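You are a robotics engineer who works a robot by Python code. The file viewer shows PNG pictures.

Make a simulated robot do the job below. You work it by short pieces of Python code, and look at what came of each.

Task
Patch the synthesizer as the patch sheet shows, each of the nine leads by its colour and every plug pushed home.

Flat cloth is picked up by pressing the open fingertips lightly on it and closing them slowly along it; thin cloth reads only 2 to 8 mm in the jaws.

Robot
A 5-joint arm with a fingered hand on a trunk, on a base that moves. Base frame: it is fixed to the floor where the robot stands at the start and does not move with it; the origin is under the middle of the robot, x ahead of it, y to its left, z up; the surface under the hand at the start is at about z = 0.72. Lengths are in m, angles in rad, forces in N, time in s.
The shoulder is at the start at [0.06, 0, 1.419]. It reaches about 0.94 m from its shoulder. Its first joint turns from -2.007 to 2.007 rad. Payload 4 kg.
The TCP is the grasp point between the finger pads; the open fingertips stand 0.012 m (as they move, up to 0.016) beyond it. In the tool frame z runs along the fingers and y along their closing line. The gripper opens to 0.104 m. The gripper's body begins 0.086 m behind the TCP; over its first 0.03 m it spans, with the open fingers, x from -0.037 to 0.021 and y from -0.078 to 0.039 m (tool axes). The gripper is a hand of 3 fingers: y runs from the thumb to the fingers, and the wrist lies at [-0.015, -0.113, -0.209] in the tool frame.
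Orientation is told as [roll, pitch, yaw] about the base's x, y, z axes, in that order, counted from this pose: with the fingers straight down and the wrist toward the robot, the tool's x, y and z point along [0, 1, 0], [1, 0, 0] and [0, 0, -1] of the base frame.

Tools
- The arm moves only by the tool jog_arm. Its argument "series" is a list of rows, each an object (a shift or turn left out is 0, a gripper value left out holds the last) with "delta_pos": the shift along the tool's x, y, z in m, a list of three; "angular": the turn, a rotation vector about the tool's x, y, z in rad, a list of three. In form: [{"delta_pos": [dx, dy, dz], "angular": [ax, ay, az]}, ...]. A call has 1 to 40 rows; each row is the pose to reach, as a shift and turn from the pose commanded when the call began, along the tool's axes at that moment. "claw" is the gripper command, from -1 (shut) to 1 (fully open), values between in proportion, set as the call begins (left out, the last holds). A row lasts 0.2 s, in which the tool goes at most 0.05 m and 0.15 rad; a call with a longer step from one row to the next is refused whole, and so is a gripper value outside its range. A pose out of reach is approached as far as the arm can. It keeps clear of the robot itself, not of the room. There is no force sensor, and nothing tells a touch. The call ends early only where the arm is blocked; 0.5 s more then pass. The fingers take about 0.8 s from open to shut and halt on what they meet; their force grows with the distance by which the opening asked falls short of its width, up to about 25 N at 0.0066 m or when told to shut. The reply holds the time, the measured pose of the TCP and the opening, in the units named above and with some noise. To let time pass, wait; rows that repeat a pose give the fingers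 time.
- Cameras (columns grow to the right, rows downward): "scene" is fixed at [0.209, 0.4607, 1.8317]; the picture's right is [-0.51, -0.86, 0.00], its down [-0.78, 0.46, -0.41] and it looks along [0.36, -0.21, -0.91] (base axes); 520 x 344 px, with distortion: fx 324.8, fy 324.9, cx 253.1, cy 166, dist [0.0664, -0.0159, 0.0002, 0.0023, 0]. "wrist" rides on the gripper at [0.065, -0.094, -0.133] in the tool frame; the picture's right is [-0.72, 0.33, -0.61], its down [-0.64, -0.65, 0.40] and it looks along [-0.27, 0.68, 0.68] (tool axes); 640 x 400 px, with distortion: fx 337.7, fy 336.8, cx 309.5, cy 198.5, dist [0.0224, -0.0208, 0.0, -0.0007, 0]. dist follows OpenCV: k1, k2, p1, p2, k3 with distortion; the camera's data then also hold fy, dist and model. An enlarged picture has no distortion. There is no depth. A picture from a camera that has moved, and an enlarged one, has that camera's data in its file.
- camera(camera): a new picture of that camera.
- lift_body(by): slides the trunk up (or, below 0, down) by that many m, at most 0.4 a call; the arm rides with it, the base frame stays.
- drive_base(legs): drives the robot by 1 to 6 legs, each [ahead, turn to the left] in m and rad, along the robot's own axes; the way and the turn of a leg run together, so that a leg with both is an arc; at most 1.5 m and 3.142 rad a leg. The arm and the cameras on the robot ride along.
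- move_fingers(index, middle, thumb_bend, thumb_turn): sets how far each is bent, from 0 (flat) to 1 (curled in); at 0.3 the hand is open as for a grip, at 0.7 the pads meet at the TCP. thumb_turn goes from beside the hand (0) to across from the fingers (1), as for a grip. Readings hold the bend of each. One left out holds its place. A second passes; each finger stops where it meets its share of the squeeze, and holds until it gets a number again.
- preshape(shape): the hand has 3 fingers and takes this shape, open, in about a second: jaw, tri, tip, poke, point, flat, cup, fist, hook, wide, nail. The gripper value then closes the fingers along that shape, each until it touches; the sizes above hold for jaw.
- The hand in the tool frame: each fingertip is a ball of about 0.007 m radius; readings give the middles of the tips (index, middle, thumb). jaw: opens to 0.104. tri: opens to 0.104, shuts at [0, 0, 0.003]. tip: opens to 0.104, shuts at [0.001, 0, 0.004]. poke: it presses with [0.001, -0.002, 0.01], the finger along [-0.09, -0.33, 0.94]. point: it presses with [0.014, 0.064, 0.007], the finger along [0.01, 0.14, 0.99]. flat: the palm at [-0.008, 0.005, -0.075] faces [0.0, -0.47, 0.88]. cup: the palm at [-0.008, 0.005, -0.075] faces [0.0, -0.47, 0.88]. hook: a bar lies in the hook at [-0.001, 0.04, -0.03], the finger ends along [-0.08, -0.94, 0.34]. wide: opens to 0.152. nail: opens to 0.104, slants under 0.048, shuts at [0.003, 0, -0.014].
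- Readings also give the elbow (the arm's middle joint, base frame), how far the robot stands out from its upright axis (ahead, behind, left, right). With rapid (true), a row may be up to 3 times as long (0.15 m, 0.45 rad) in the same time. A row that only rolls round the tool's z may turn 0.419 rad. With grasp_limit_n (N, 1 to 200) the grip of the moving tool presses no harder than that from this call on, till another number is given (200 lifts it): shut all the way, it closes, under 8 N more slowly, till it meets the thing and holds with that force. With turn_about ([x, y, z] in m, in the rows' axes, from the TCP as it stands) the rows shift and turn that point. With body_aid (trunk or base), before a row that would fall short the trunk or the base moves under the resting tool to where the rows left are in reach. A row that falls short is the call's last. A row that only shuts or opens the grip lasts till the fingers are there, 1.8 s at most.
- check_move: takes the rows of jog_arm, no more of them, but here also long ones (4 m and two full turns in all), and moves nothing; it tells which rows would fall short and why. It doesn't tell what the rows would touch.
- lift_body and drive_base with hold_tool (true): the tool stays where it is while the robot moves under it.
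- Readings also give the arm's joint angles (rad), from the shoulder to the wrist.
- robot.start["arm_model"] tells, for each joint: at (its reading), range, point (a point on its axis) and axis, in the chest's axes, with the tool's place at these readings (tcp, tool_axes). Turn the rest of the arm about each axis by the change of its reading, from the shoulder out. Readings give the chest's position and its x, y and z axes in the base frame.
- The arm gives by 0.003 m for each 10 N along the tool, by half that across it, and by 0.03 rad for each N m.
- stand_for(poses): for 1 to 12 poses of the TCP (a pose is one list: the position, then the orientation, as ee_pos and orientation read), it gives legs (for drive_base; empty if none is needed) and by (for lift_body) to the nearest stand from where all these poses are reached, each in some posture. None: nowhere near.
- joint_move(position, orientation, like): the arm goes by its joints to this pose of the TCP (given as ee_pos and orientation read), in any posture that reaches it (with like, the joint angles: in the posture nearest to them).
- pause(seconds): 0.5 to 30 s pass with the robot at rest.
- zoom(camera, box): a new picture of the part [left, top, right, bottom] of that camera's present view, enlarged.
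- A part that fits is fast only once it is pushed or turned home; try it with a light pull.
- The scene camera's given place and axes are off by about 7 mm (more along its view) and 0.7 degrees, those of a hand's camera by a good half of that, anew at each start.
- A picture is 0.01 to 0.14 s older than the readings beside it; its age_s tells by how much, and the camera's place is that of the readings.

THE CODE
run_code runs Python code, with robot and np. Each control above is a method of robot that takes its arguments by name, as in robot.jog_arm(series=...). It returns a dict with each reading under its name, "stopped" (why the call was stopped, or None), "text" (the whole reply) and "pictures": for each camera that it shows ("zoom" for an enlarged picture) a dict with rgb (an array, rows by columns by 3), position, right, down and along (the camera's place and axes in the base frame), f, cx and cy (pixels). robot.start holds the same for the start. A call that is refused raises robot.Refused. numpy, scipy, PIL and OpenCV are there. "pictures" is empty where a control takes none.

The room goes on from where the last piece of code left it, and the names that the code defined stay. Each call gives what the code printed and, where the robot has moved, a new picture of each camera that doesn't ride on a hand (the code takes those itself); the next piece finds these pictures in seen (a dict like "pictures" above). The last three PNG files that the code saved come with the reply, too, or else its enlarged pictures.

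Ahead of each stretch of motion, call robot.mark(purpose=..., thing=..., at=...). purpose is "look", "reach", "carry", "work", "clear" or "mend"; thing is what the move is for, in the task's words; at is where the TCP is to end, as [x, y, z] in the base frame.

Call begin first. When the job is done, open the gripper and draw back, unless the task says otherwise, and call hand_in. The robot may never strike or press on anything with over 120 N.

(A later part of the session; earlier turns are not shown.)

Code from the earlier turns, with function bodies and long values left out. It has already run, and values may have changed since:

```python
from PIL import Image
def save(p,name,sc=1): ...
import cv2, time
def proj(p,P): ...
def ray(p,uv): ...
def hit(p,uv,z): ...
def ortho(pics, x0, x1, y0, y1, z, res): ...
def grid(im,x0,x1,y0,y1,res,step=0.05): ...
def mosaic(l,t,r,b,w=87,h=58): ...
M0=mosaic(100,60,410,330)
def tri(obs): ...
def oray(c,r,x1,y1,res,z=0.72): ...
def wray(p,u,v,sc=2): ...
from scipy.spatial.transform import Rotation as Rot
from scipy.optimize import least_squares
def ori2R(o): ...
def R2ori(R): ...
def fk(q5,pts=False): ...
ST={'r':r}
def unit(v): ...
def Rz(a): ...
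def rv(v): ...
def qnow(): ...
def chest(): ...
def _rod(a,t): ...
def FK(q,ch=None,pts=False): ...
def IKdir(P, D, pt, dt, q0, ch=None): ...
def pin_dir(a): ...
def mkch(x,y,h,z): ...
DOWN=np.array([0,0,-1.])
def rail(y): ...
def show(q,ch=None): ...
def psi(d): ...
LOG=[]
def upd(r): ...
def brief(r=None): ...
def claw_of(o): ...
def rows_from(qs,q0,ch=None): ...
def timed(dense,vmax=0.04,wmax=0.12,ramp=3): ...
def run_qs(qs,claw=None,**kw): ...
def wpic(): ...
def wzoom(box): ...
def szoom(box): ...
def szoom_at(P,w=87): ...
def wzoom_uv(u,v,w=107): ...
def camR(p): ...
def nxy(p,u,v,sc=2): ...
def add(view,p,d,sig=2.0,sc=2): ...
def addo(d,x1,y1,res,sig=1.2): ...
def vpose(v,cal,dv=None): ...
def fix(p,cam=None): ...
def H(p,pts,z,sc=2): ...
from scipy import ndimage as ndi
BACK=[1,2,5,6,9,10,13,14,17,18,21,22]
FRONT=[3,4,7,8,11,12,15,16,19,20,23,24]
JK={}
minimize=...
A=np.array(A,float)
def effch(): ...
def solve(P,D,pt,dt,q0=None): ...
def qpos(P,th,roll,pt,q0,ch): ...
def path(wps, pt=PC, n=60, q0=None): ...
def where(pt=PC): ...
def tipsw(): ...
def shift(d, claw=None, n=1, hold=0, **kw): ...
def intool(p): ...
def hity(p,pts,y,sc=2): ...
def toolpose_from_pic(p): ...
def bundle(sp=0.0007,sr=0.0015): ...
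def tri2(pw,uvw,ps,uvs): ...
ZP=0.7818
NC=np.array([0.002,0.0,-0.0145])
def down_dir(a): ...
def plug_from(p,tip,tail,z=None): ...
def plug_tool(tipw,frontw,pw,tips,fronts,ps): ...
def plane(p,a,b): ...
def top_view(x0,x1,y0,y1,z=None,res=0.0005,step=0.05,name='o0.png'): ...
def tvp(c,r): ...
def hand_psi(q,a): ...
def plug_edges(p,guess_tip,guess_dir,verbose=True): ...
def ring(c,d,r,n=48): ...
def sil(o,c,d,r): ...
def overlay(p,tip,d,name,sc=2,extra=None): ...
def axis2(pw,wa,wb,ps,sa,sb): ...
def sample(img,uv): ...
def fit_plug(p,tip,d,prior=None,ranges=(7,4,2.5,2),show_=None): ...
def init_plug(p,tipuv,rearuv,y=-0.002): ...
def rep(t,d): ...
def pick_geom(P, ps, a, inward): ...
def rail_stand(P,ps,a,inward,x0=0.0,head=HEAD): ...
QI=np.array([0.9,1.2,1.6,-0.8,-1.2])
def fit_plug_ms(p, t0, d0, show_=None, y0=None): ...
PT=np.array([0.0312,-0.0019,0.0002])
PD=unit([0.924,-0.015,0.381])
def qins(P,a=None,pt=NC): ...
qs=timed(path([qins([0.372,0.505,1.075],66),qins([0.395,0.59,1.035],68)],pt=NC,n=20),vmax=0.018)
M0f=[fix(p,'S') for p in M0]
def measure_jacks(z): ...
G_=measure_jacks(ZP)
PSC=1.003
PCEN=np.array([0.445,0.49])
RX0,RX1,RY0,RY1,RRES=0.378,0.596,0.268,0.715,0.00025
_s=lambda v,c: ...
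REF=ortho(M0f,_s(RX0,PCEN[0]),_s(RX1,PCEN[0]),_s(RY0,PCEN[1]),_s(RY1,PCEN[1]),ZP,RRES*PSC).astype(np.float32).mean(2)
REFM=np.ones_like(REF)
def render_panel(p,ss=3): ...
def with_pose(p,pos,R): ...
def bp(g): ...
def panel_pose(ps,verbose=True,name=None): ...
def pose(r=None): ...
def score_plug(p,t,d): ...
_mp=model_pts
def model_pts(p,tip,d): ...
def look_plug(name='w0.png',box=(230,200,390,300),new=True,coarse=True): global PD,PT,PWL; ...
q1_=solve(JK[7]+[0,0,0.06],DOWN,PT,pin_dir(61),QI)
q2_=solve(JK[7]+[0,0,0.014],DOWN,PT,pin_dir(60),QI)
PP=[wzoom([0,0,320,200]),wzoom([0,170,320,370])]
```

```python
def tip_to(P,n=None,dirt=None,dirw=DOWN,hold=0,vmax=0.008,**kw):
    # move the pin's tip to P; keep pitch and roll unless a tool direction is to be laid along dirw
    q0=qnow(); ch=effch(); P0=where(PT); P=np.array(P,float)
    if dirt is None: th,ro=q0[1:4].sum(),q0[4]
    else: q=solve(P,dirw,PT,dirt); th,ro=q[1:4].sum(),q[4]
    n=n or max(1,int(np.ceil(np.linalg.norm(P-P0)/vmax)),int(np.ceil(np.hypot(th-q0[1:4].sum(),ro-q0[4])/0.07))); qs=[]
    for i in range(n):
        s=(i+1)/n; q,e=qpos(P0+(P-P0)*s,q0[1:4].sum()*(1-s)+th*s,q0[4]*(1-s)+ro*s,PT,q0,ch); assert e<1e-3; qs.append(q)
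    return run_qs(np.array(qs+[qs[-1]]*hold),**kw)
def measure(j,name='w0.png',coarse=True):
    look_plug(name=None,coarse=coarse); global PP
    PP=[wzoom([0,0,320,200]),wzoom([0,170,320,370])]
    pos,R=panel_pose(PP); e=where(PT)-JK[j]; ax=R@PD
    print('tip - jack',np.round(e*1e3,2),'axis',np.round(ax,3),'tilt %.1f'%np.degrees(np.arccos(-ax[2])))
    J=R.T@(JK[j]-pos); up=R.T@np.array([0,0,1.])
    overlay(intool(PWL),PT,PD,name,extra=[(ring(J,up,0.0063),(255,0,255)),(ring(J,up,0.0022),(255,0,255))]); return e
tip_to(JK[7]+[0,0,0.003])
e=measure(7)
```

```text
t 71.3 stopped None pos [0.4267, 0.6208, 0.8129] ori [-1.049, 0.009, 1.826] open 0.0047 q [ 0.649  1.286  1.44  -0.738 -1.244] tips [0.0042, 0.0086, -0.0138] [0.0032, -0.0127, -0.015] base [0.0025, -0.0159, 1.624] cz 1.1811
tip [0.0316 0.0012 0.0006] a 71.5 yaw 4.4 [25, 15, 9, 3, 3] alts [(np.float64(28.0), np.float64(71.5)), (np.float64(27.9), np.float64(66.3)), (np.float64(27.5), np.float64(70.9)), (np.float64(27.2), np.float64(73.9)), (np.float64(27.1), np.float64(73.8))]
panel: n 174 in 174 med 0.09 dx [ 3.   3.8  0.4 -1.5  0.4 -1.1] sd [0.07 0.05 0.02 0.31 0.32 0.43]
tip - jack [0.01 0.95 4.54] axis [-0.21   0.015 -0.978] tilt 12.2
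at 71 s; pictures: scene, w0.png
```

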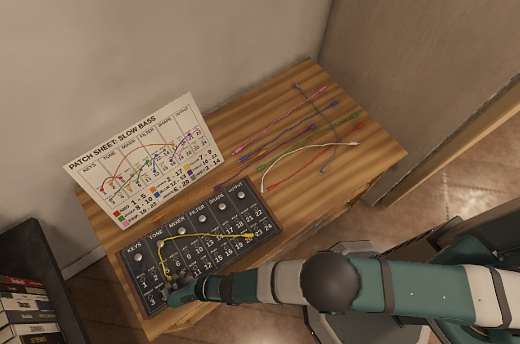

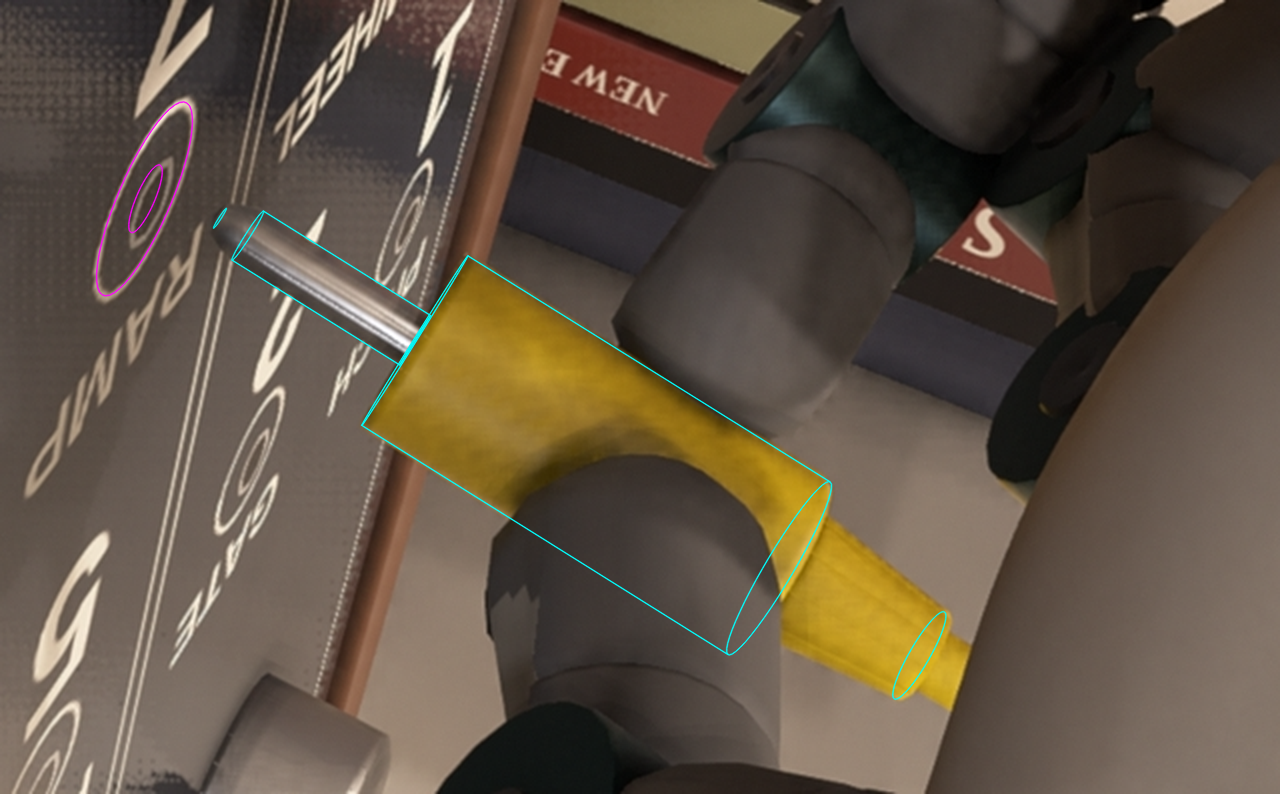

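```python
robot.mark(purpose='work',thing='yellow plug into jack 7',at=[float(v) for v in JK[7]+[0.012,0.003,0.012]])
tip_to(JK[7]+[0,0,-0.003],n=2)
PW_before=(PT.copy(),PD.copy())
e=measure(7)
```

```text
t 72.2 stopped None pos [0.4262, 0.6211, 0.807] ori [-1.049, 0.008, 1.828] open 0.0048 q [ 0.649  1.304  1.428 -0.744 -1.244] tips [0.0042, 0.0078, -0.014] [0.0017, -0.0126, -0.015] base [0.0025, -0.0159, 1.624] cz 1.1812
tip [0.0309 0.0012 0.0007] a 69.5 yaw 4.9 [22, 14, 10, 3, 3] alts [(np.float64(30.1), np.float64(69.5)), (np.float64(30.1), np.float64(69.5)), (np.float64(29.1), np.float64(71.7)), (np.float64(28.7), np.float64(75.7)), (np.float64(26.2), np.float64(62.1))]
panel: n 134 in 134 med 0.08 dx [ 2.7  1.1  0.7 -2.5  0.2 -0.6] sd [0.09 0.07 0.03 0.35 0.38 0.59]
tip - jack [ 0.09  1.56 -0.74] axis [-0.179  0.033 -0.983] tilt 10.5
at 72 s; pictures: scene, w0.png
```

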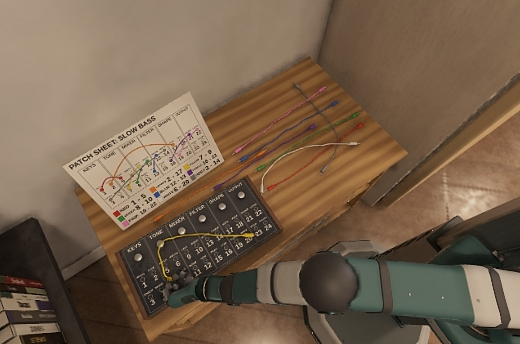

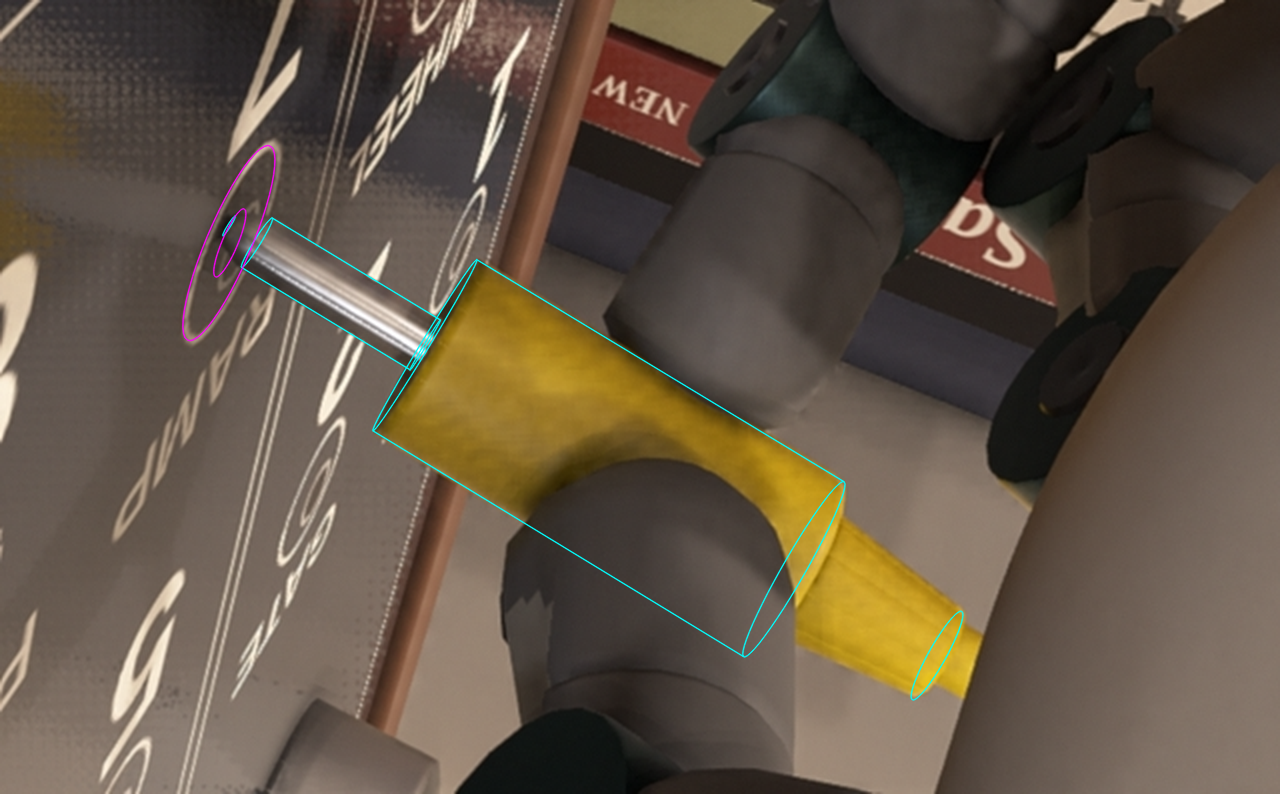

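```python
tip_to(where(PT)+[0,-0.002,0.0003],n=1)
e=measure(7)
```

```text
t 73.0 stopped None pos [0.4268, 0.6182, 0.8083] ori [-1.048, 0.008, 1.828] open 0.0047 q [ 0.651  1.3    1.436 -0.752 -1.243] tips [0.005, 0.0082, -0.0135] [0.0017, -0.0126, -0.015] base [0.0025, -0.0159, 1.624] cz 1.1811
tip [ 0.0317 -0.0002 -0.001 ] a 72.9 yaw 2.0 [20, 13, 10, 3, 2] alts [(np.float64(29.8), np.float64(73.0)), (np.float64(29.8), np.float64(72.4)), (np.float64(29.5), np.float64(67.6)), (np.float64(29.0), np.float64(68.8)), (np.float64(26.6), np.float64(63.0))]
panel: n 118 in 118 med 0.08 dx [ 2.   3.7  1.7 -2.5 -1.8 -0.5] sd [0.09 0.08 0.03 0.37 0.41 0.61]
tip - jack [-1.7  -2.87 -0.68] axis [-0.222 -0.028 -0.975] tilt 12.9
at 73 s; pictures: scene, w0.png
```

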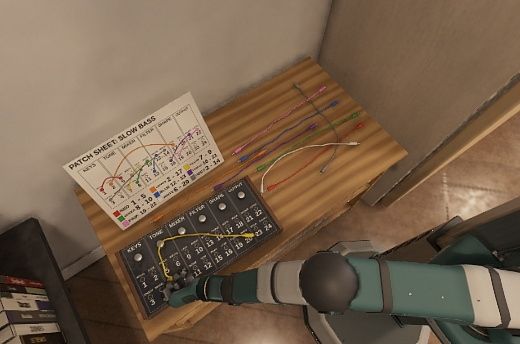

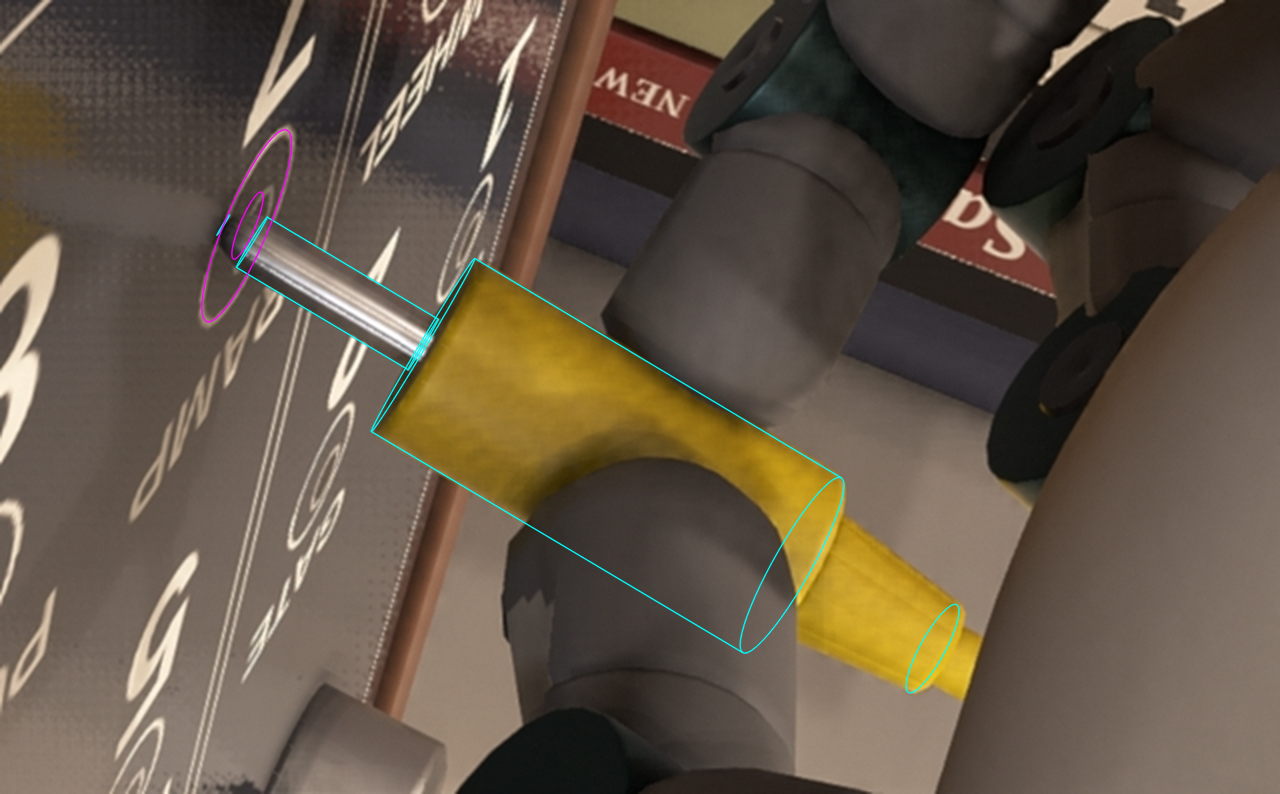

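```python
Pa=wzoom([245,212,325,262]); save(Pa,'w0.png',2)
Pb=wzoom([285,240,365,290]); save(Pb,'w1.png',2)
Zs=szoom_at(JK[7]+[0.01,0,0.03],w=60); save(Zs,'z1.png',2)
```

```text
at 73 s; pictures: w0.png, w1.png, z1.png
```

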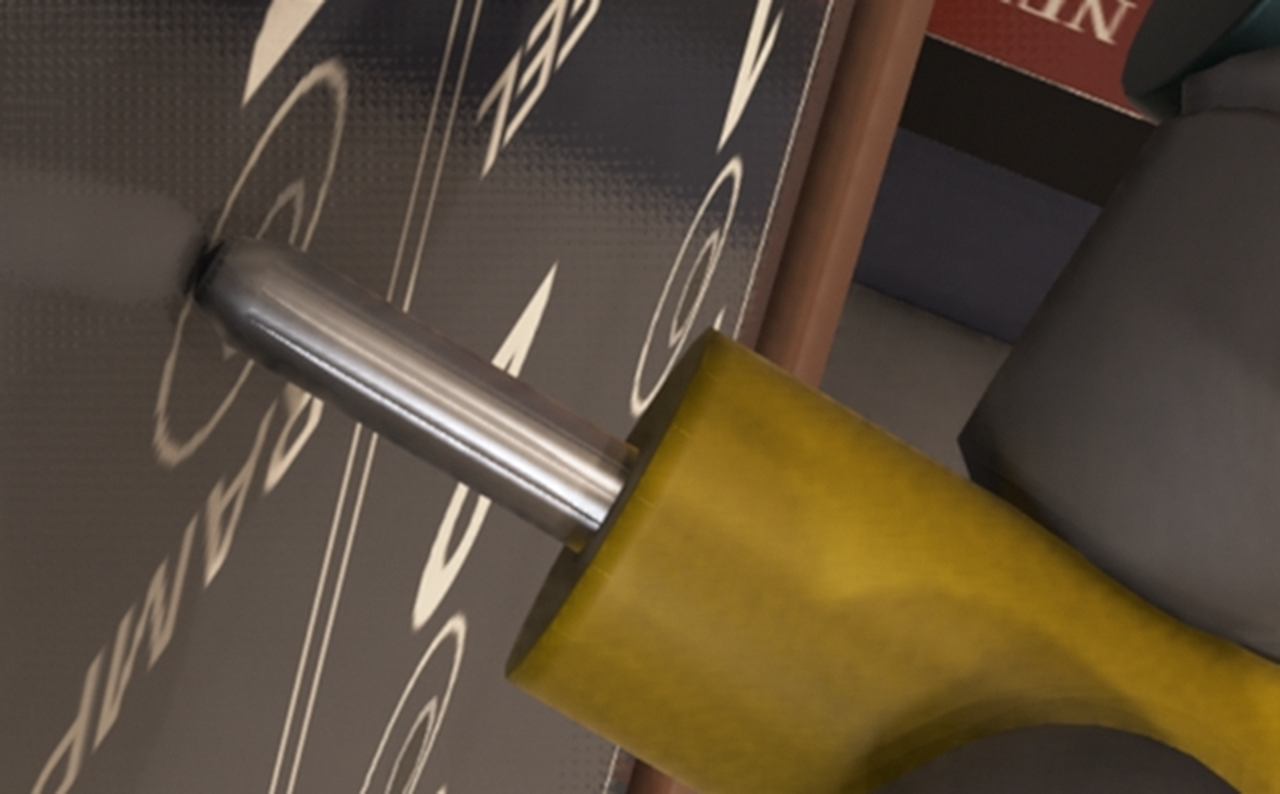

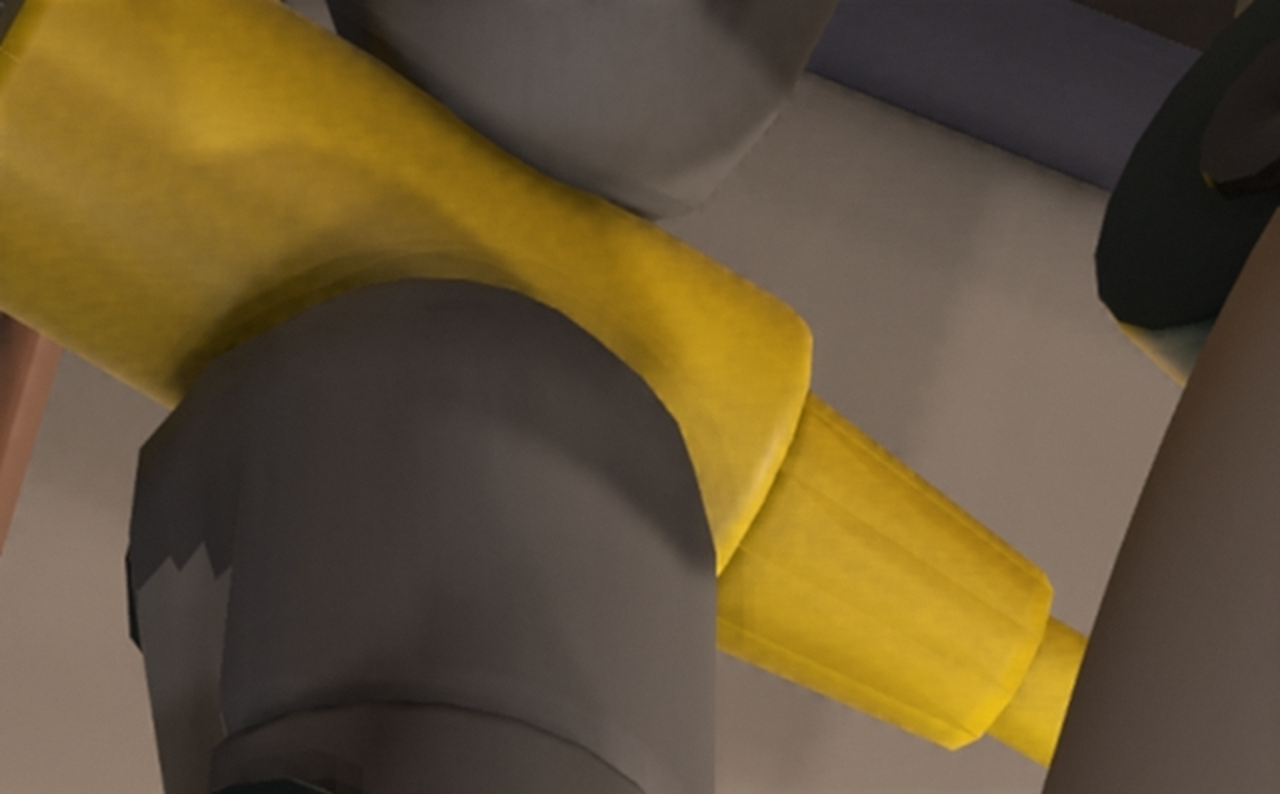

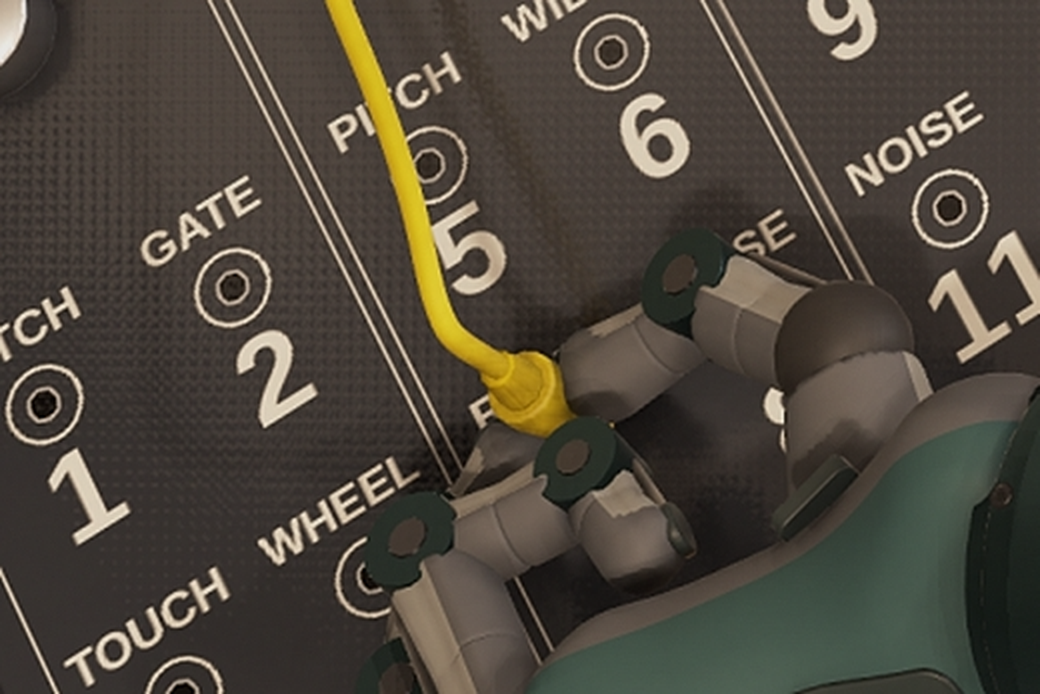

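```python
pos,R=pose()
cw=with_pose(Pa,pos,R); cb=with_pose(Pb,pos,R)
Tc=hit(cw,[[(205+.5)/2-.5,(268+.5)/2-.5]],ZP+0.0001)[0]; print('contact',np.round((Tc-JK[7])*1e3,2),np.round(R.T@(Tc-pos),4))
def sfix(p):
    # scene picture in the panel-scaled world
    o=dict(fix(p,'S')); c=np.r_[PCEN,ZP]; o['position']=c+(o['position']-c)/PSC; return o
for n,uw,us in [('relief end',(1002,662),(506,370)),('rear',(712,490),(528,396))]:
    P,e=tri([wray(cb,*uw),wray(sfix(Zs),*us)]); print(n,np.round((P-JK[7])*1e3,2),np.round(e,4),np.linalg.norm(P-Tc),np.round(R.T@unit(Tc-P),3),rep(R.T@(Tc-pos),R.T@unit(Tc-P)))
PROF=dict(r0=0.00075,sc=0.002,rp=0.00175,lp=0.014,rb=0.00598,cf=0.0004,le=0.040,cr=0.001,rr=0.0053,r1=0.0043,r2=0.003,lr=0.050)
def overlay2(p,tip,d,name,sc=2,extra=None,P=None,pts=None):
    P=P or PROF
    im=np.array(Image.fromarray(p['rgb']).resize((p['rgb'].shape[1]*sc,p['rgb'].shape[0]*sc),Image.LANCZOS))
    def line(X,col=(0,255,255)):
        uv=(proj(p,X)+.5)*sc-.5; cv2.polylines(im,[np.round(uv*16).astype(np.int32)],False,col,1,cv2.LINE_AA,4)
    pr=[(0,P['r0']),(P['sc'],P['rp']),(P['lp'],P['rp']),(P['lp'],P['rb']-P['cf']),(P['lp']+P['cf'],P['rb']),(P['le']-P['cr'],P['rb']),(P['le'],P['rr']),(P['le'],P['r1']),(P['lr'],P['r2'])]
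    for i,(s,r_) in enumerate(pr):
        if i not in (1,4,5,7): line(ring(tip-s*d,d,r_))
        if i and pr[i-1][0]!=s:
            a=sil(p['position'],tip-pr[i-1][0]*d,d,pr[i-1][1]); b=sil(p['position'],tip-s*d,d,r_); line([a[0],b[0]]);line([a[1],b[1]])
    for X,col in (extra or []): line(X,col)
    for u,gd in (pts or []): cv2.circle(im,tuple(np.round((u+.5)*sc-.5).astype(int)),2,(0,255,0) if gd else (255,0,0),-1)
    Image.fromarray(im).save(name)
P,e=tri([wray(cb,1002,662),wray(sfix(Zs),506,370)])
t_=R.T@(Tc-pos); d_=R.T@unit(Tc-P)
overlay2(intool(Pa),t_,d_,'w0.png'); overlay2(intool(Pb),t_,d_,'w1.png')
```

```text
contact [-3.17 -5.03  0.1 ] [ 0.032  -0.0019 -0.0031]
relief end [ 7.47 -3.24 48.29] [0.0001 0.0001] 0.0493860576711324 [0.954 0.026 0.298] tip [ 0.032  -0.0019 -0.0031] a 72.6 yaw 1.5
rear [ 4.41 -3.5  38.38] [0.0008 0.0008] 0.03904887798871883 [0.948 0.018 0.318] tip [ 0.032  -0.0019 -0.0031] a 71.5 yaw 1.0
at 73 s; pictures: w0.png, w1.png
```

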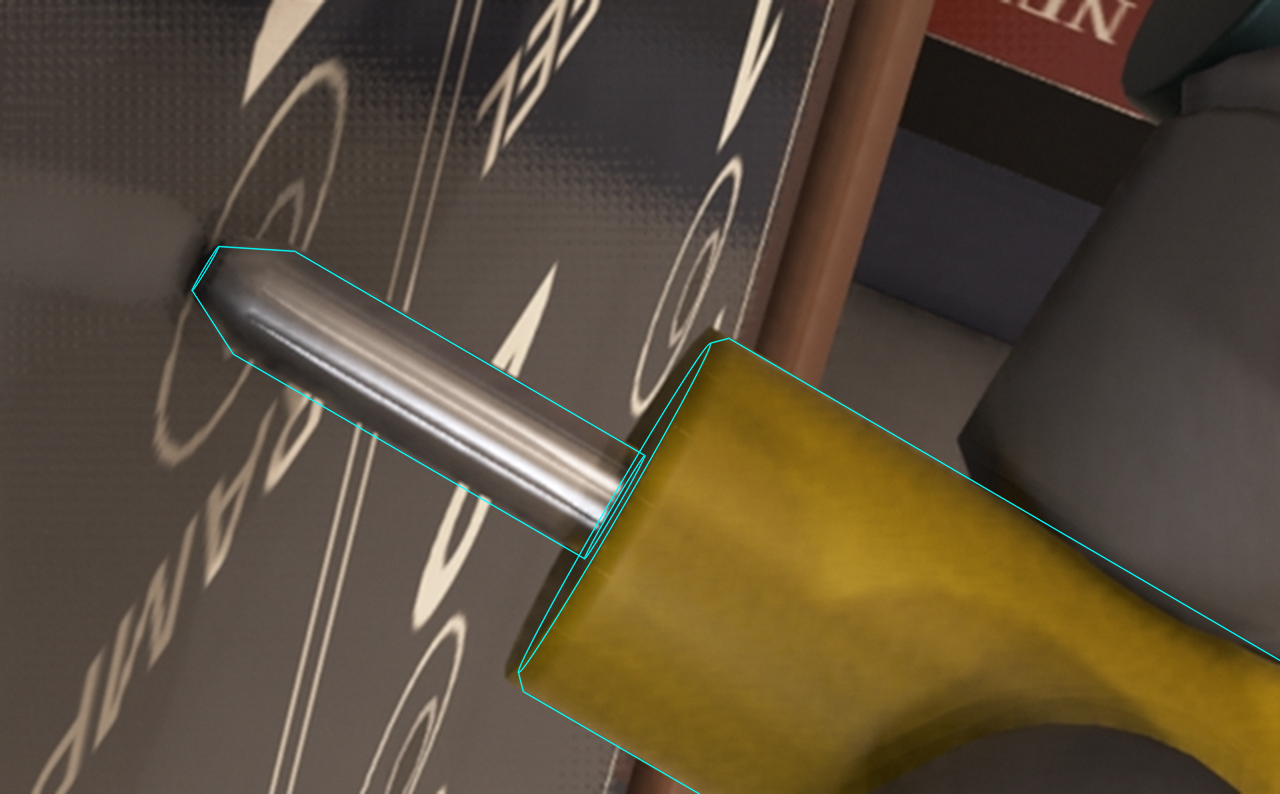

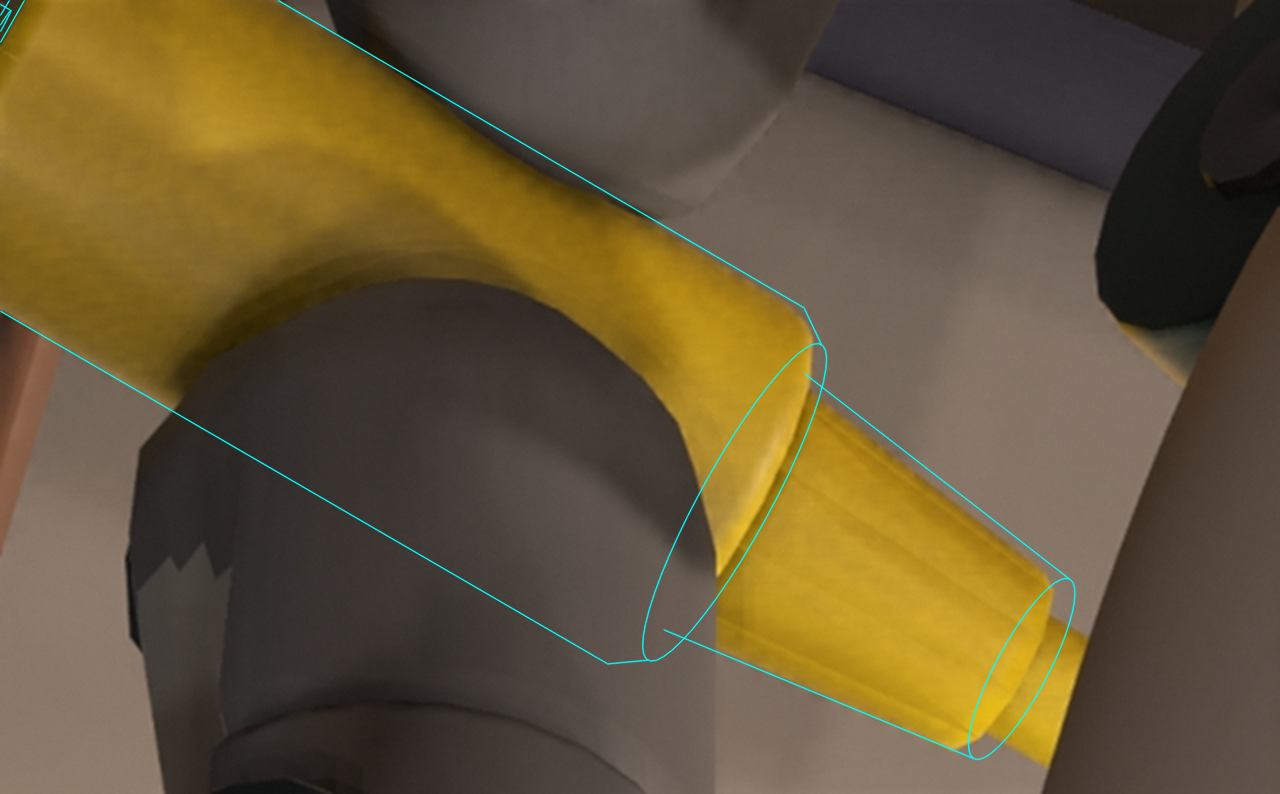

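```python
PT=R.T@(Tc-pos); PD=unit(rv(np.array([0,1,0])*np.radians(2))@d_); print(rep(PT,PD))
def tip_path(pts,**kw):
    q0=qnow(); ch=effch(); qs=[]
    for P in pts:
        q,e=qpos(np.array(P),q0[1:4].sum(),q0[4],PT,q0,ch); assert e<1e-3; qs.append(q)
    return run_qs(np.array(qs),**kw)
J=JK[7]
tip_path([Tc+[0.001,0.0015,0.003],J+[0,0,0.003],J+[0,0,0.0]])
PP=[wzoom([0,0,320,200]),wzoom([0,170,320,370])]; pos,R=panel_pose(PP); print(np.round((where(PT)-J)*1e3,2))
Pa=wzoom([245,212,325,262]); Jt=R.T@(J-pos); up=R.T@[0,0,1.]
overlay2(intool(Pa),PT,PD,'w0.png',extra=[(ring(Jt,up,0.0063),(255,0,255)),(ring(Jt,up,0.0022),(255,0,255))]); save(Pa,'w1.png',2)
```

```text
tip [ 0.032  -0.0019 -0.0031] a 74.6 yaw 1.5
t 74.1 stopped None pos [0.429, 0.6215, 0.8071] ori [-1.05, 0.011, 1.827] open 0.0047 q [ 0.651  1.307  1.417 -0.738 -1.244] tips [0.005, 0.0082, -0.0135] [0.0017, -0.0126, -0.015] base [0.0025, -0.016, 1.624] cz 1.1812
panel: n 136 in 136 med 0.10 dx [ 2.4  2.5  0.7 -0.8 -0.5 -0. ] sd [0.08 0.07 0.03 0.34 0.38 0.56]
[-0.03 -1.67  0.15]
at 74 s; pictures: scene, w0.png, w1.png
```

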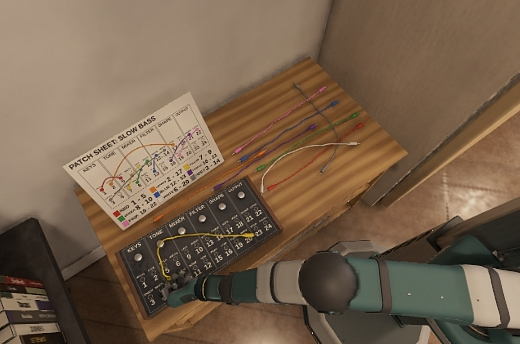

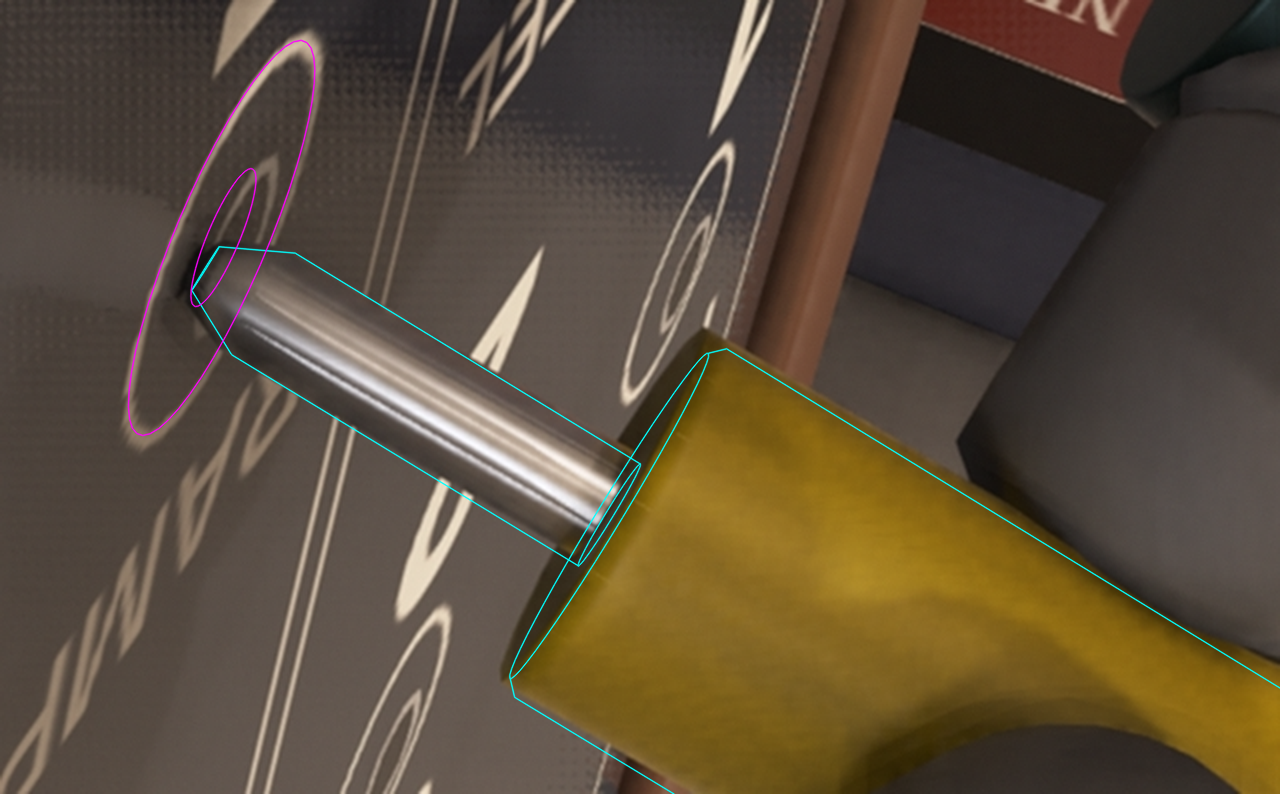

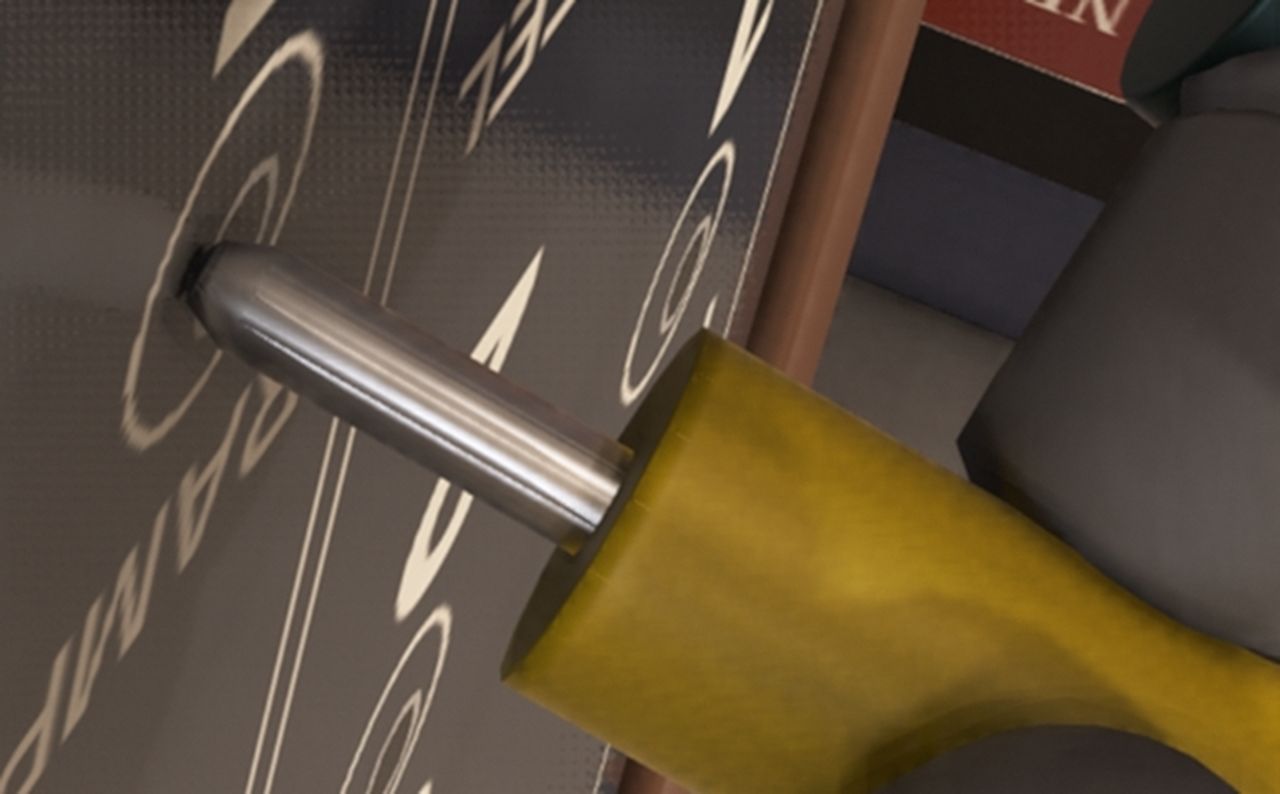

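```python
def close_look(j,name='w1.png',box=(245,212,325,262)):
    global PP,Pa
    PP=[wzoom([0,0,320,200]),wzoom([0,170,320,370])]; pos,R=panel_pose(PP); print('tip(model) - jack',np.round((where(PT)-JK[j])*1e3,2))
    Pa=wzoom(box); Jt=R.T@(JK[j]-pos); up=R.T@[0,0,1.]
    overlay2(intool(Pa),PT,PD,'w0.png',extra=[(ring(Jt,up,0.0063),(255,0,255)),(ring(Jt,up,0.0022),(255,0,255))]); save(Pa,name,2)
tip_path([where(PT)+[0.0002,0.002,-0.001]])
close_look(7)
```

```text
t 74.5 stopped None pos [0.4288, 0.6246, 0.8067] ori [-1.048, 0.006, 1.828] open 0.0047 q [ 0.649  1.312  1.405 -0.731 -1.244] tips [0.005, 0.0082, -0.0135] [0.0024, -0.0132, -0.014] base [0.0025, -0.016, 1.624] cz 1.1812
panel: n 135 in 135 med 0.09 dx [ 1.7  2.1  1.4 -0.9  0.  -1.2] sd [0.08 0.07 0.03 0.34 0.38 0.58]
tip(model) - jack [ 0.33  0.5  -0.7 ]
at 75 s; pictures: scene, w0.png, w1.png
```

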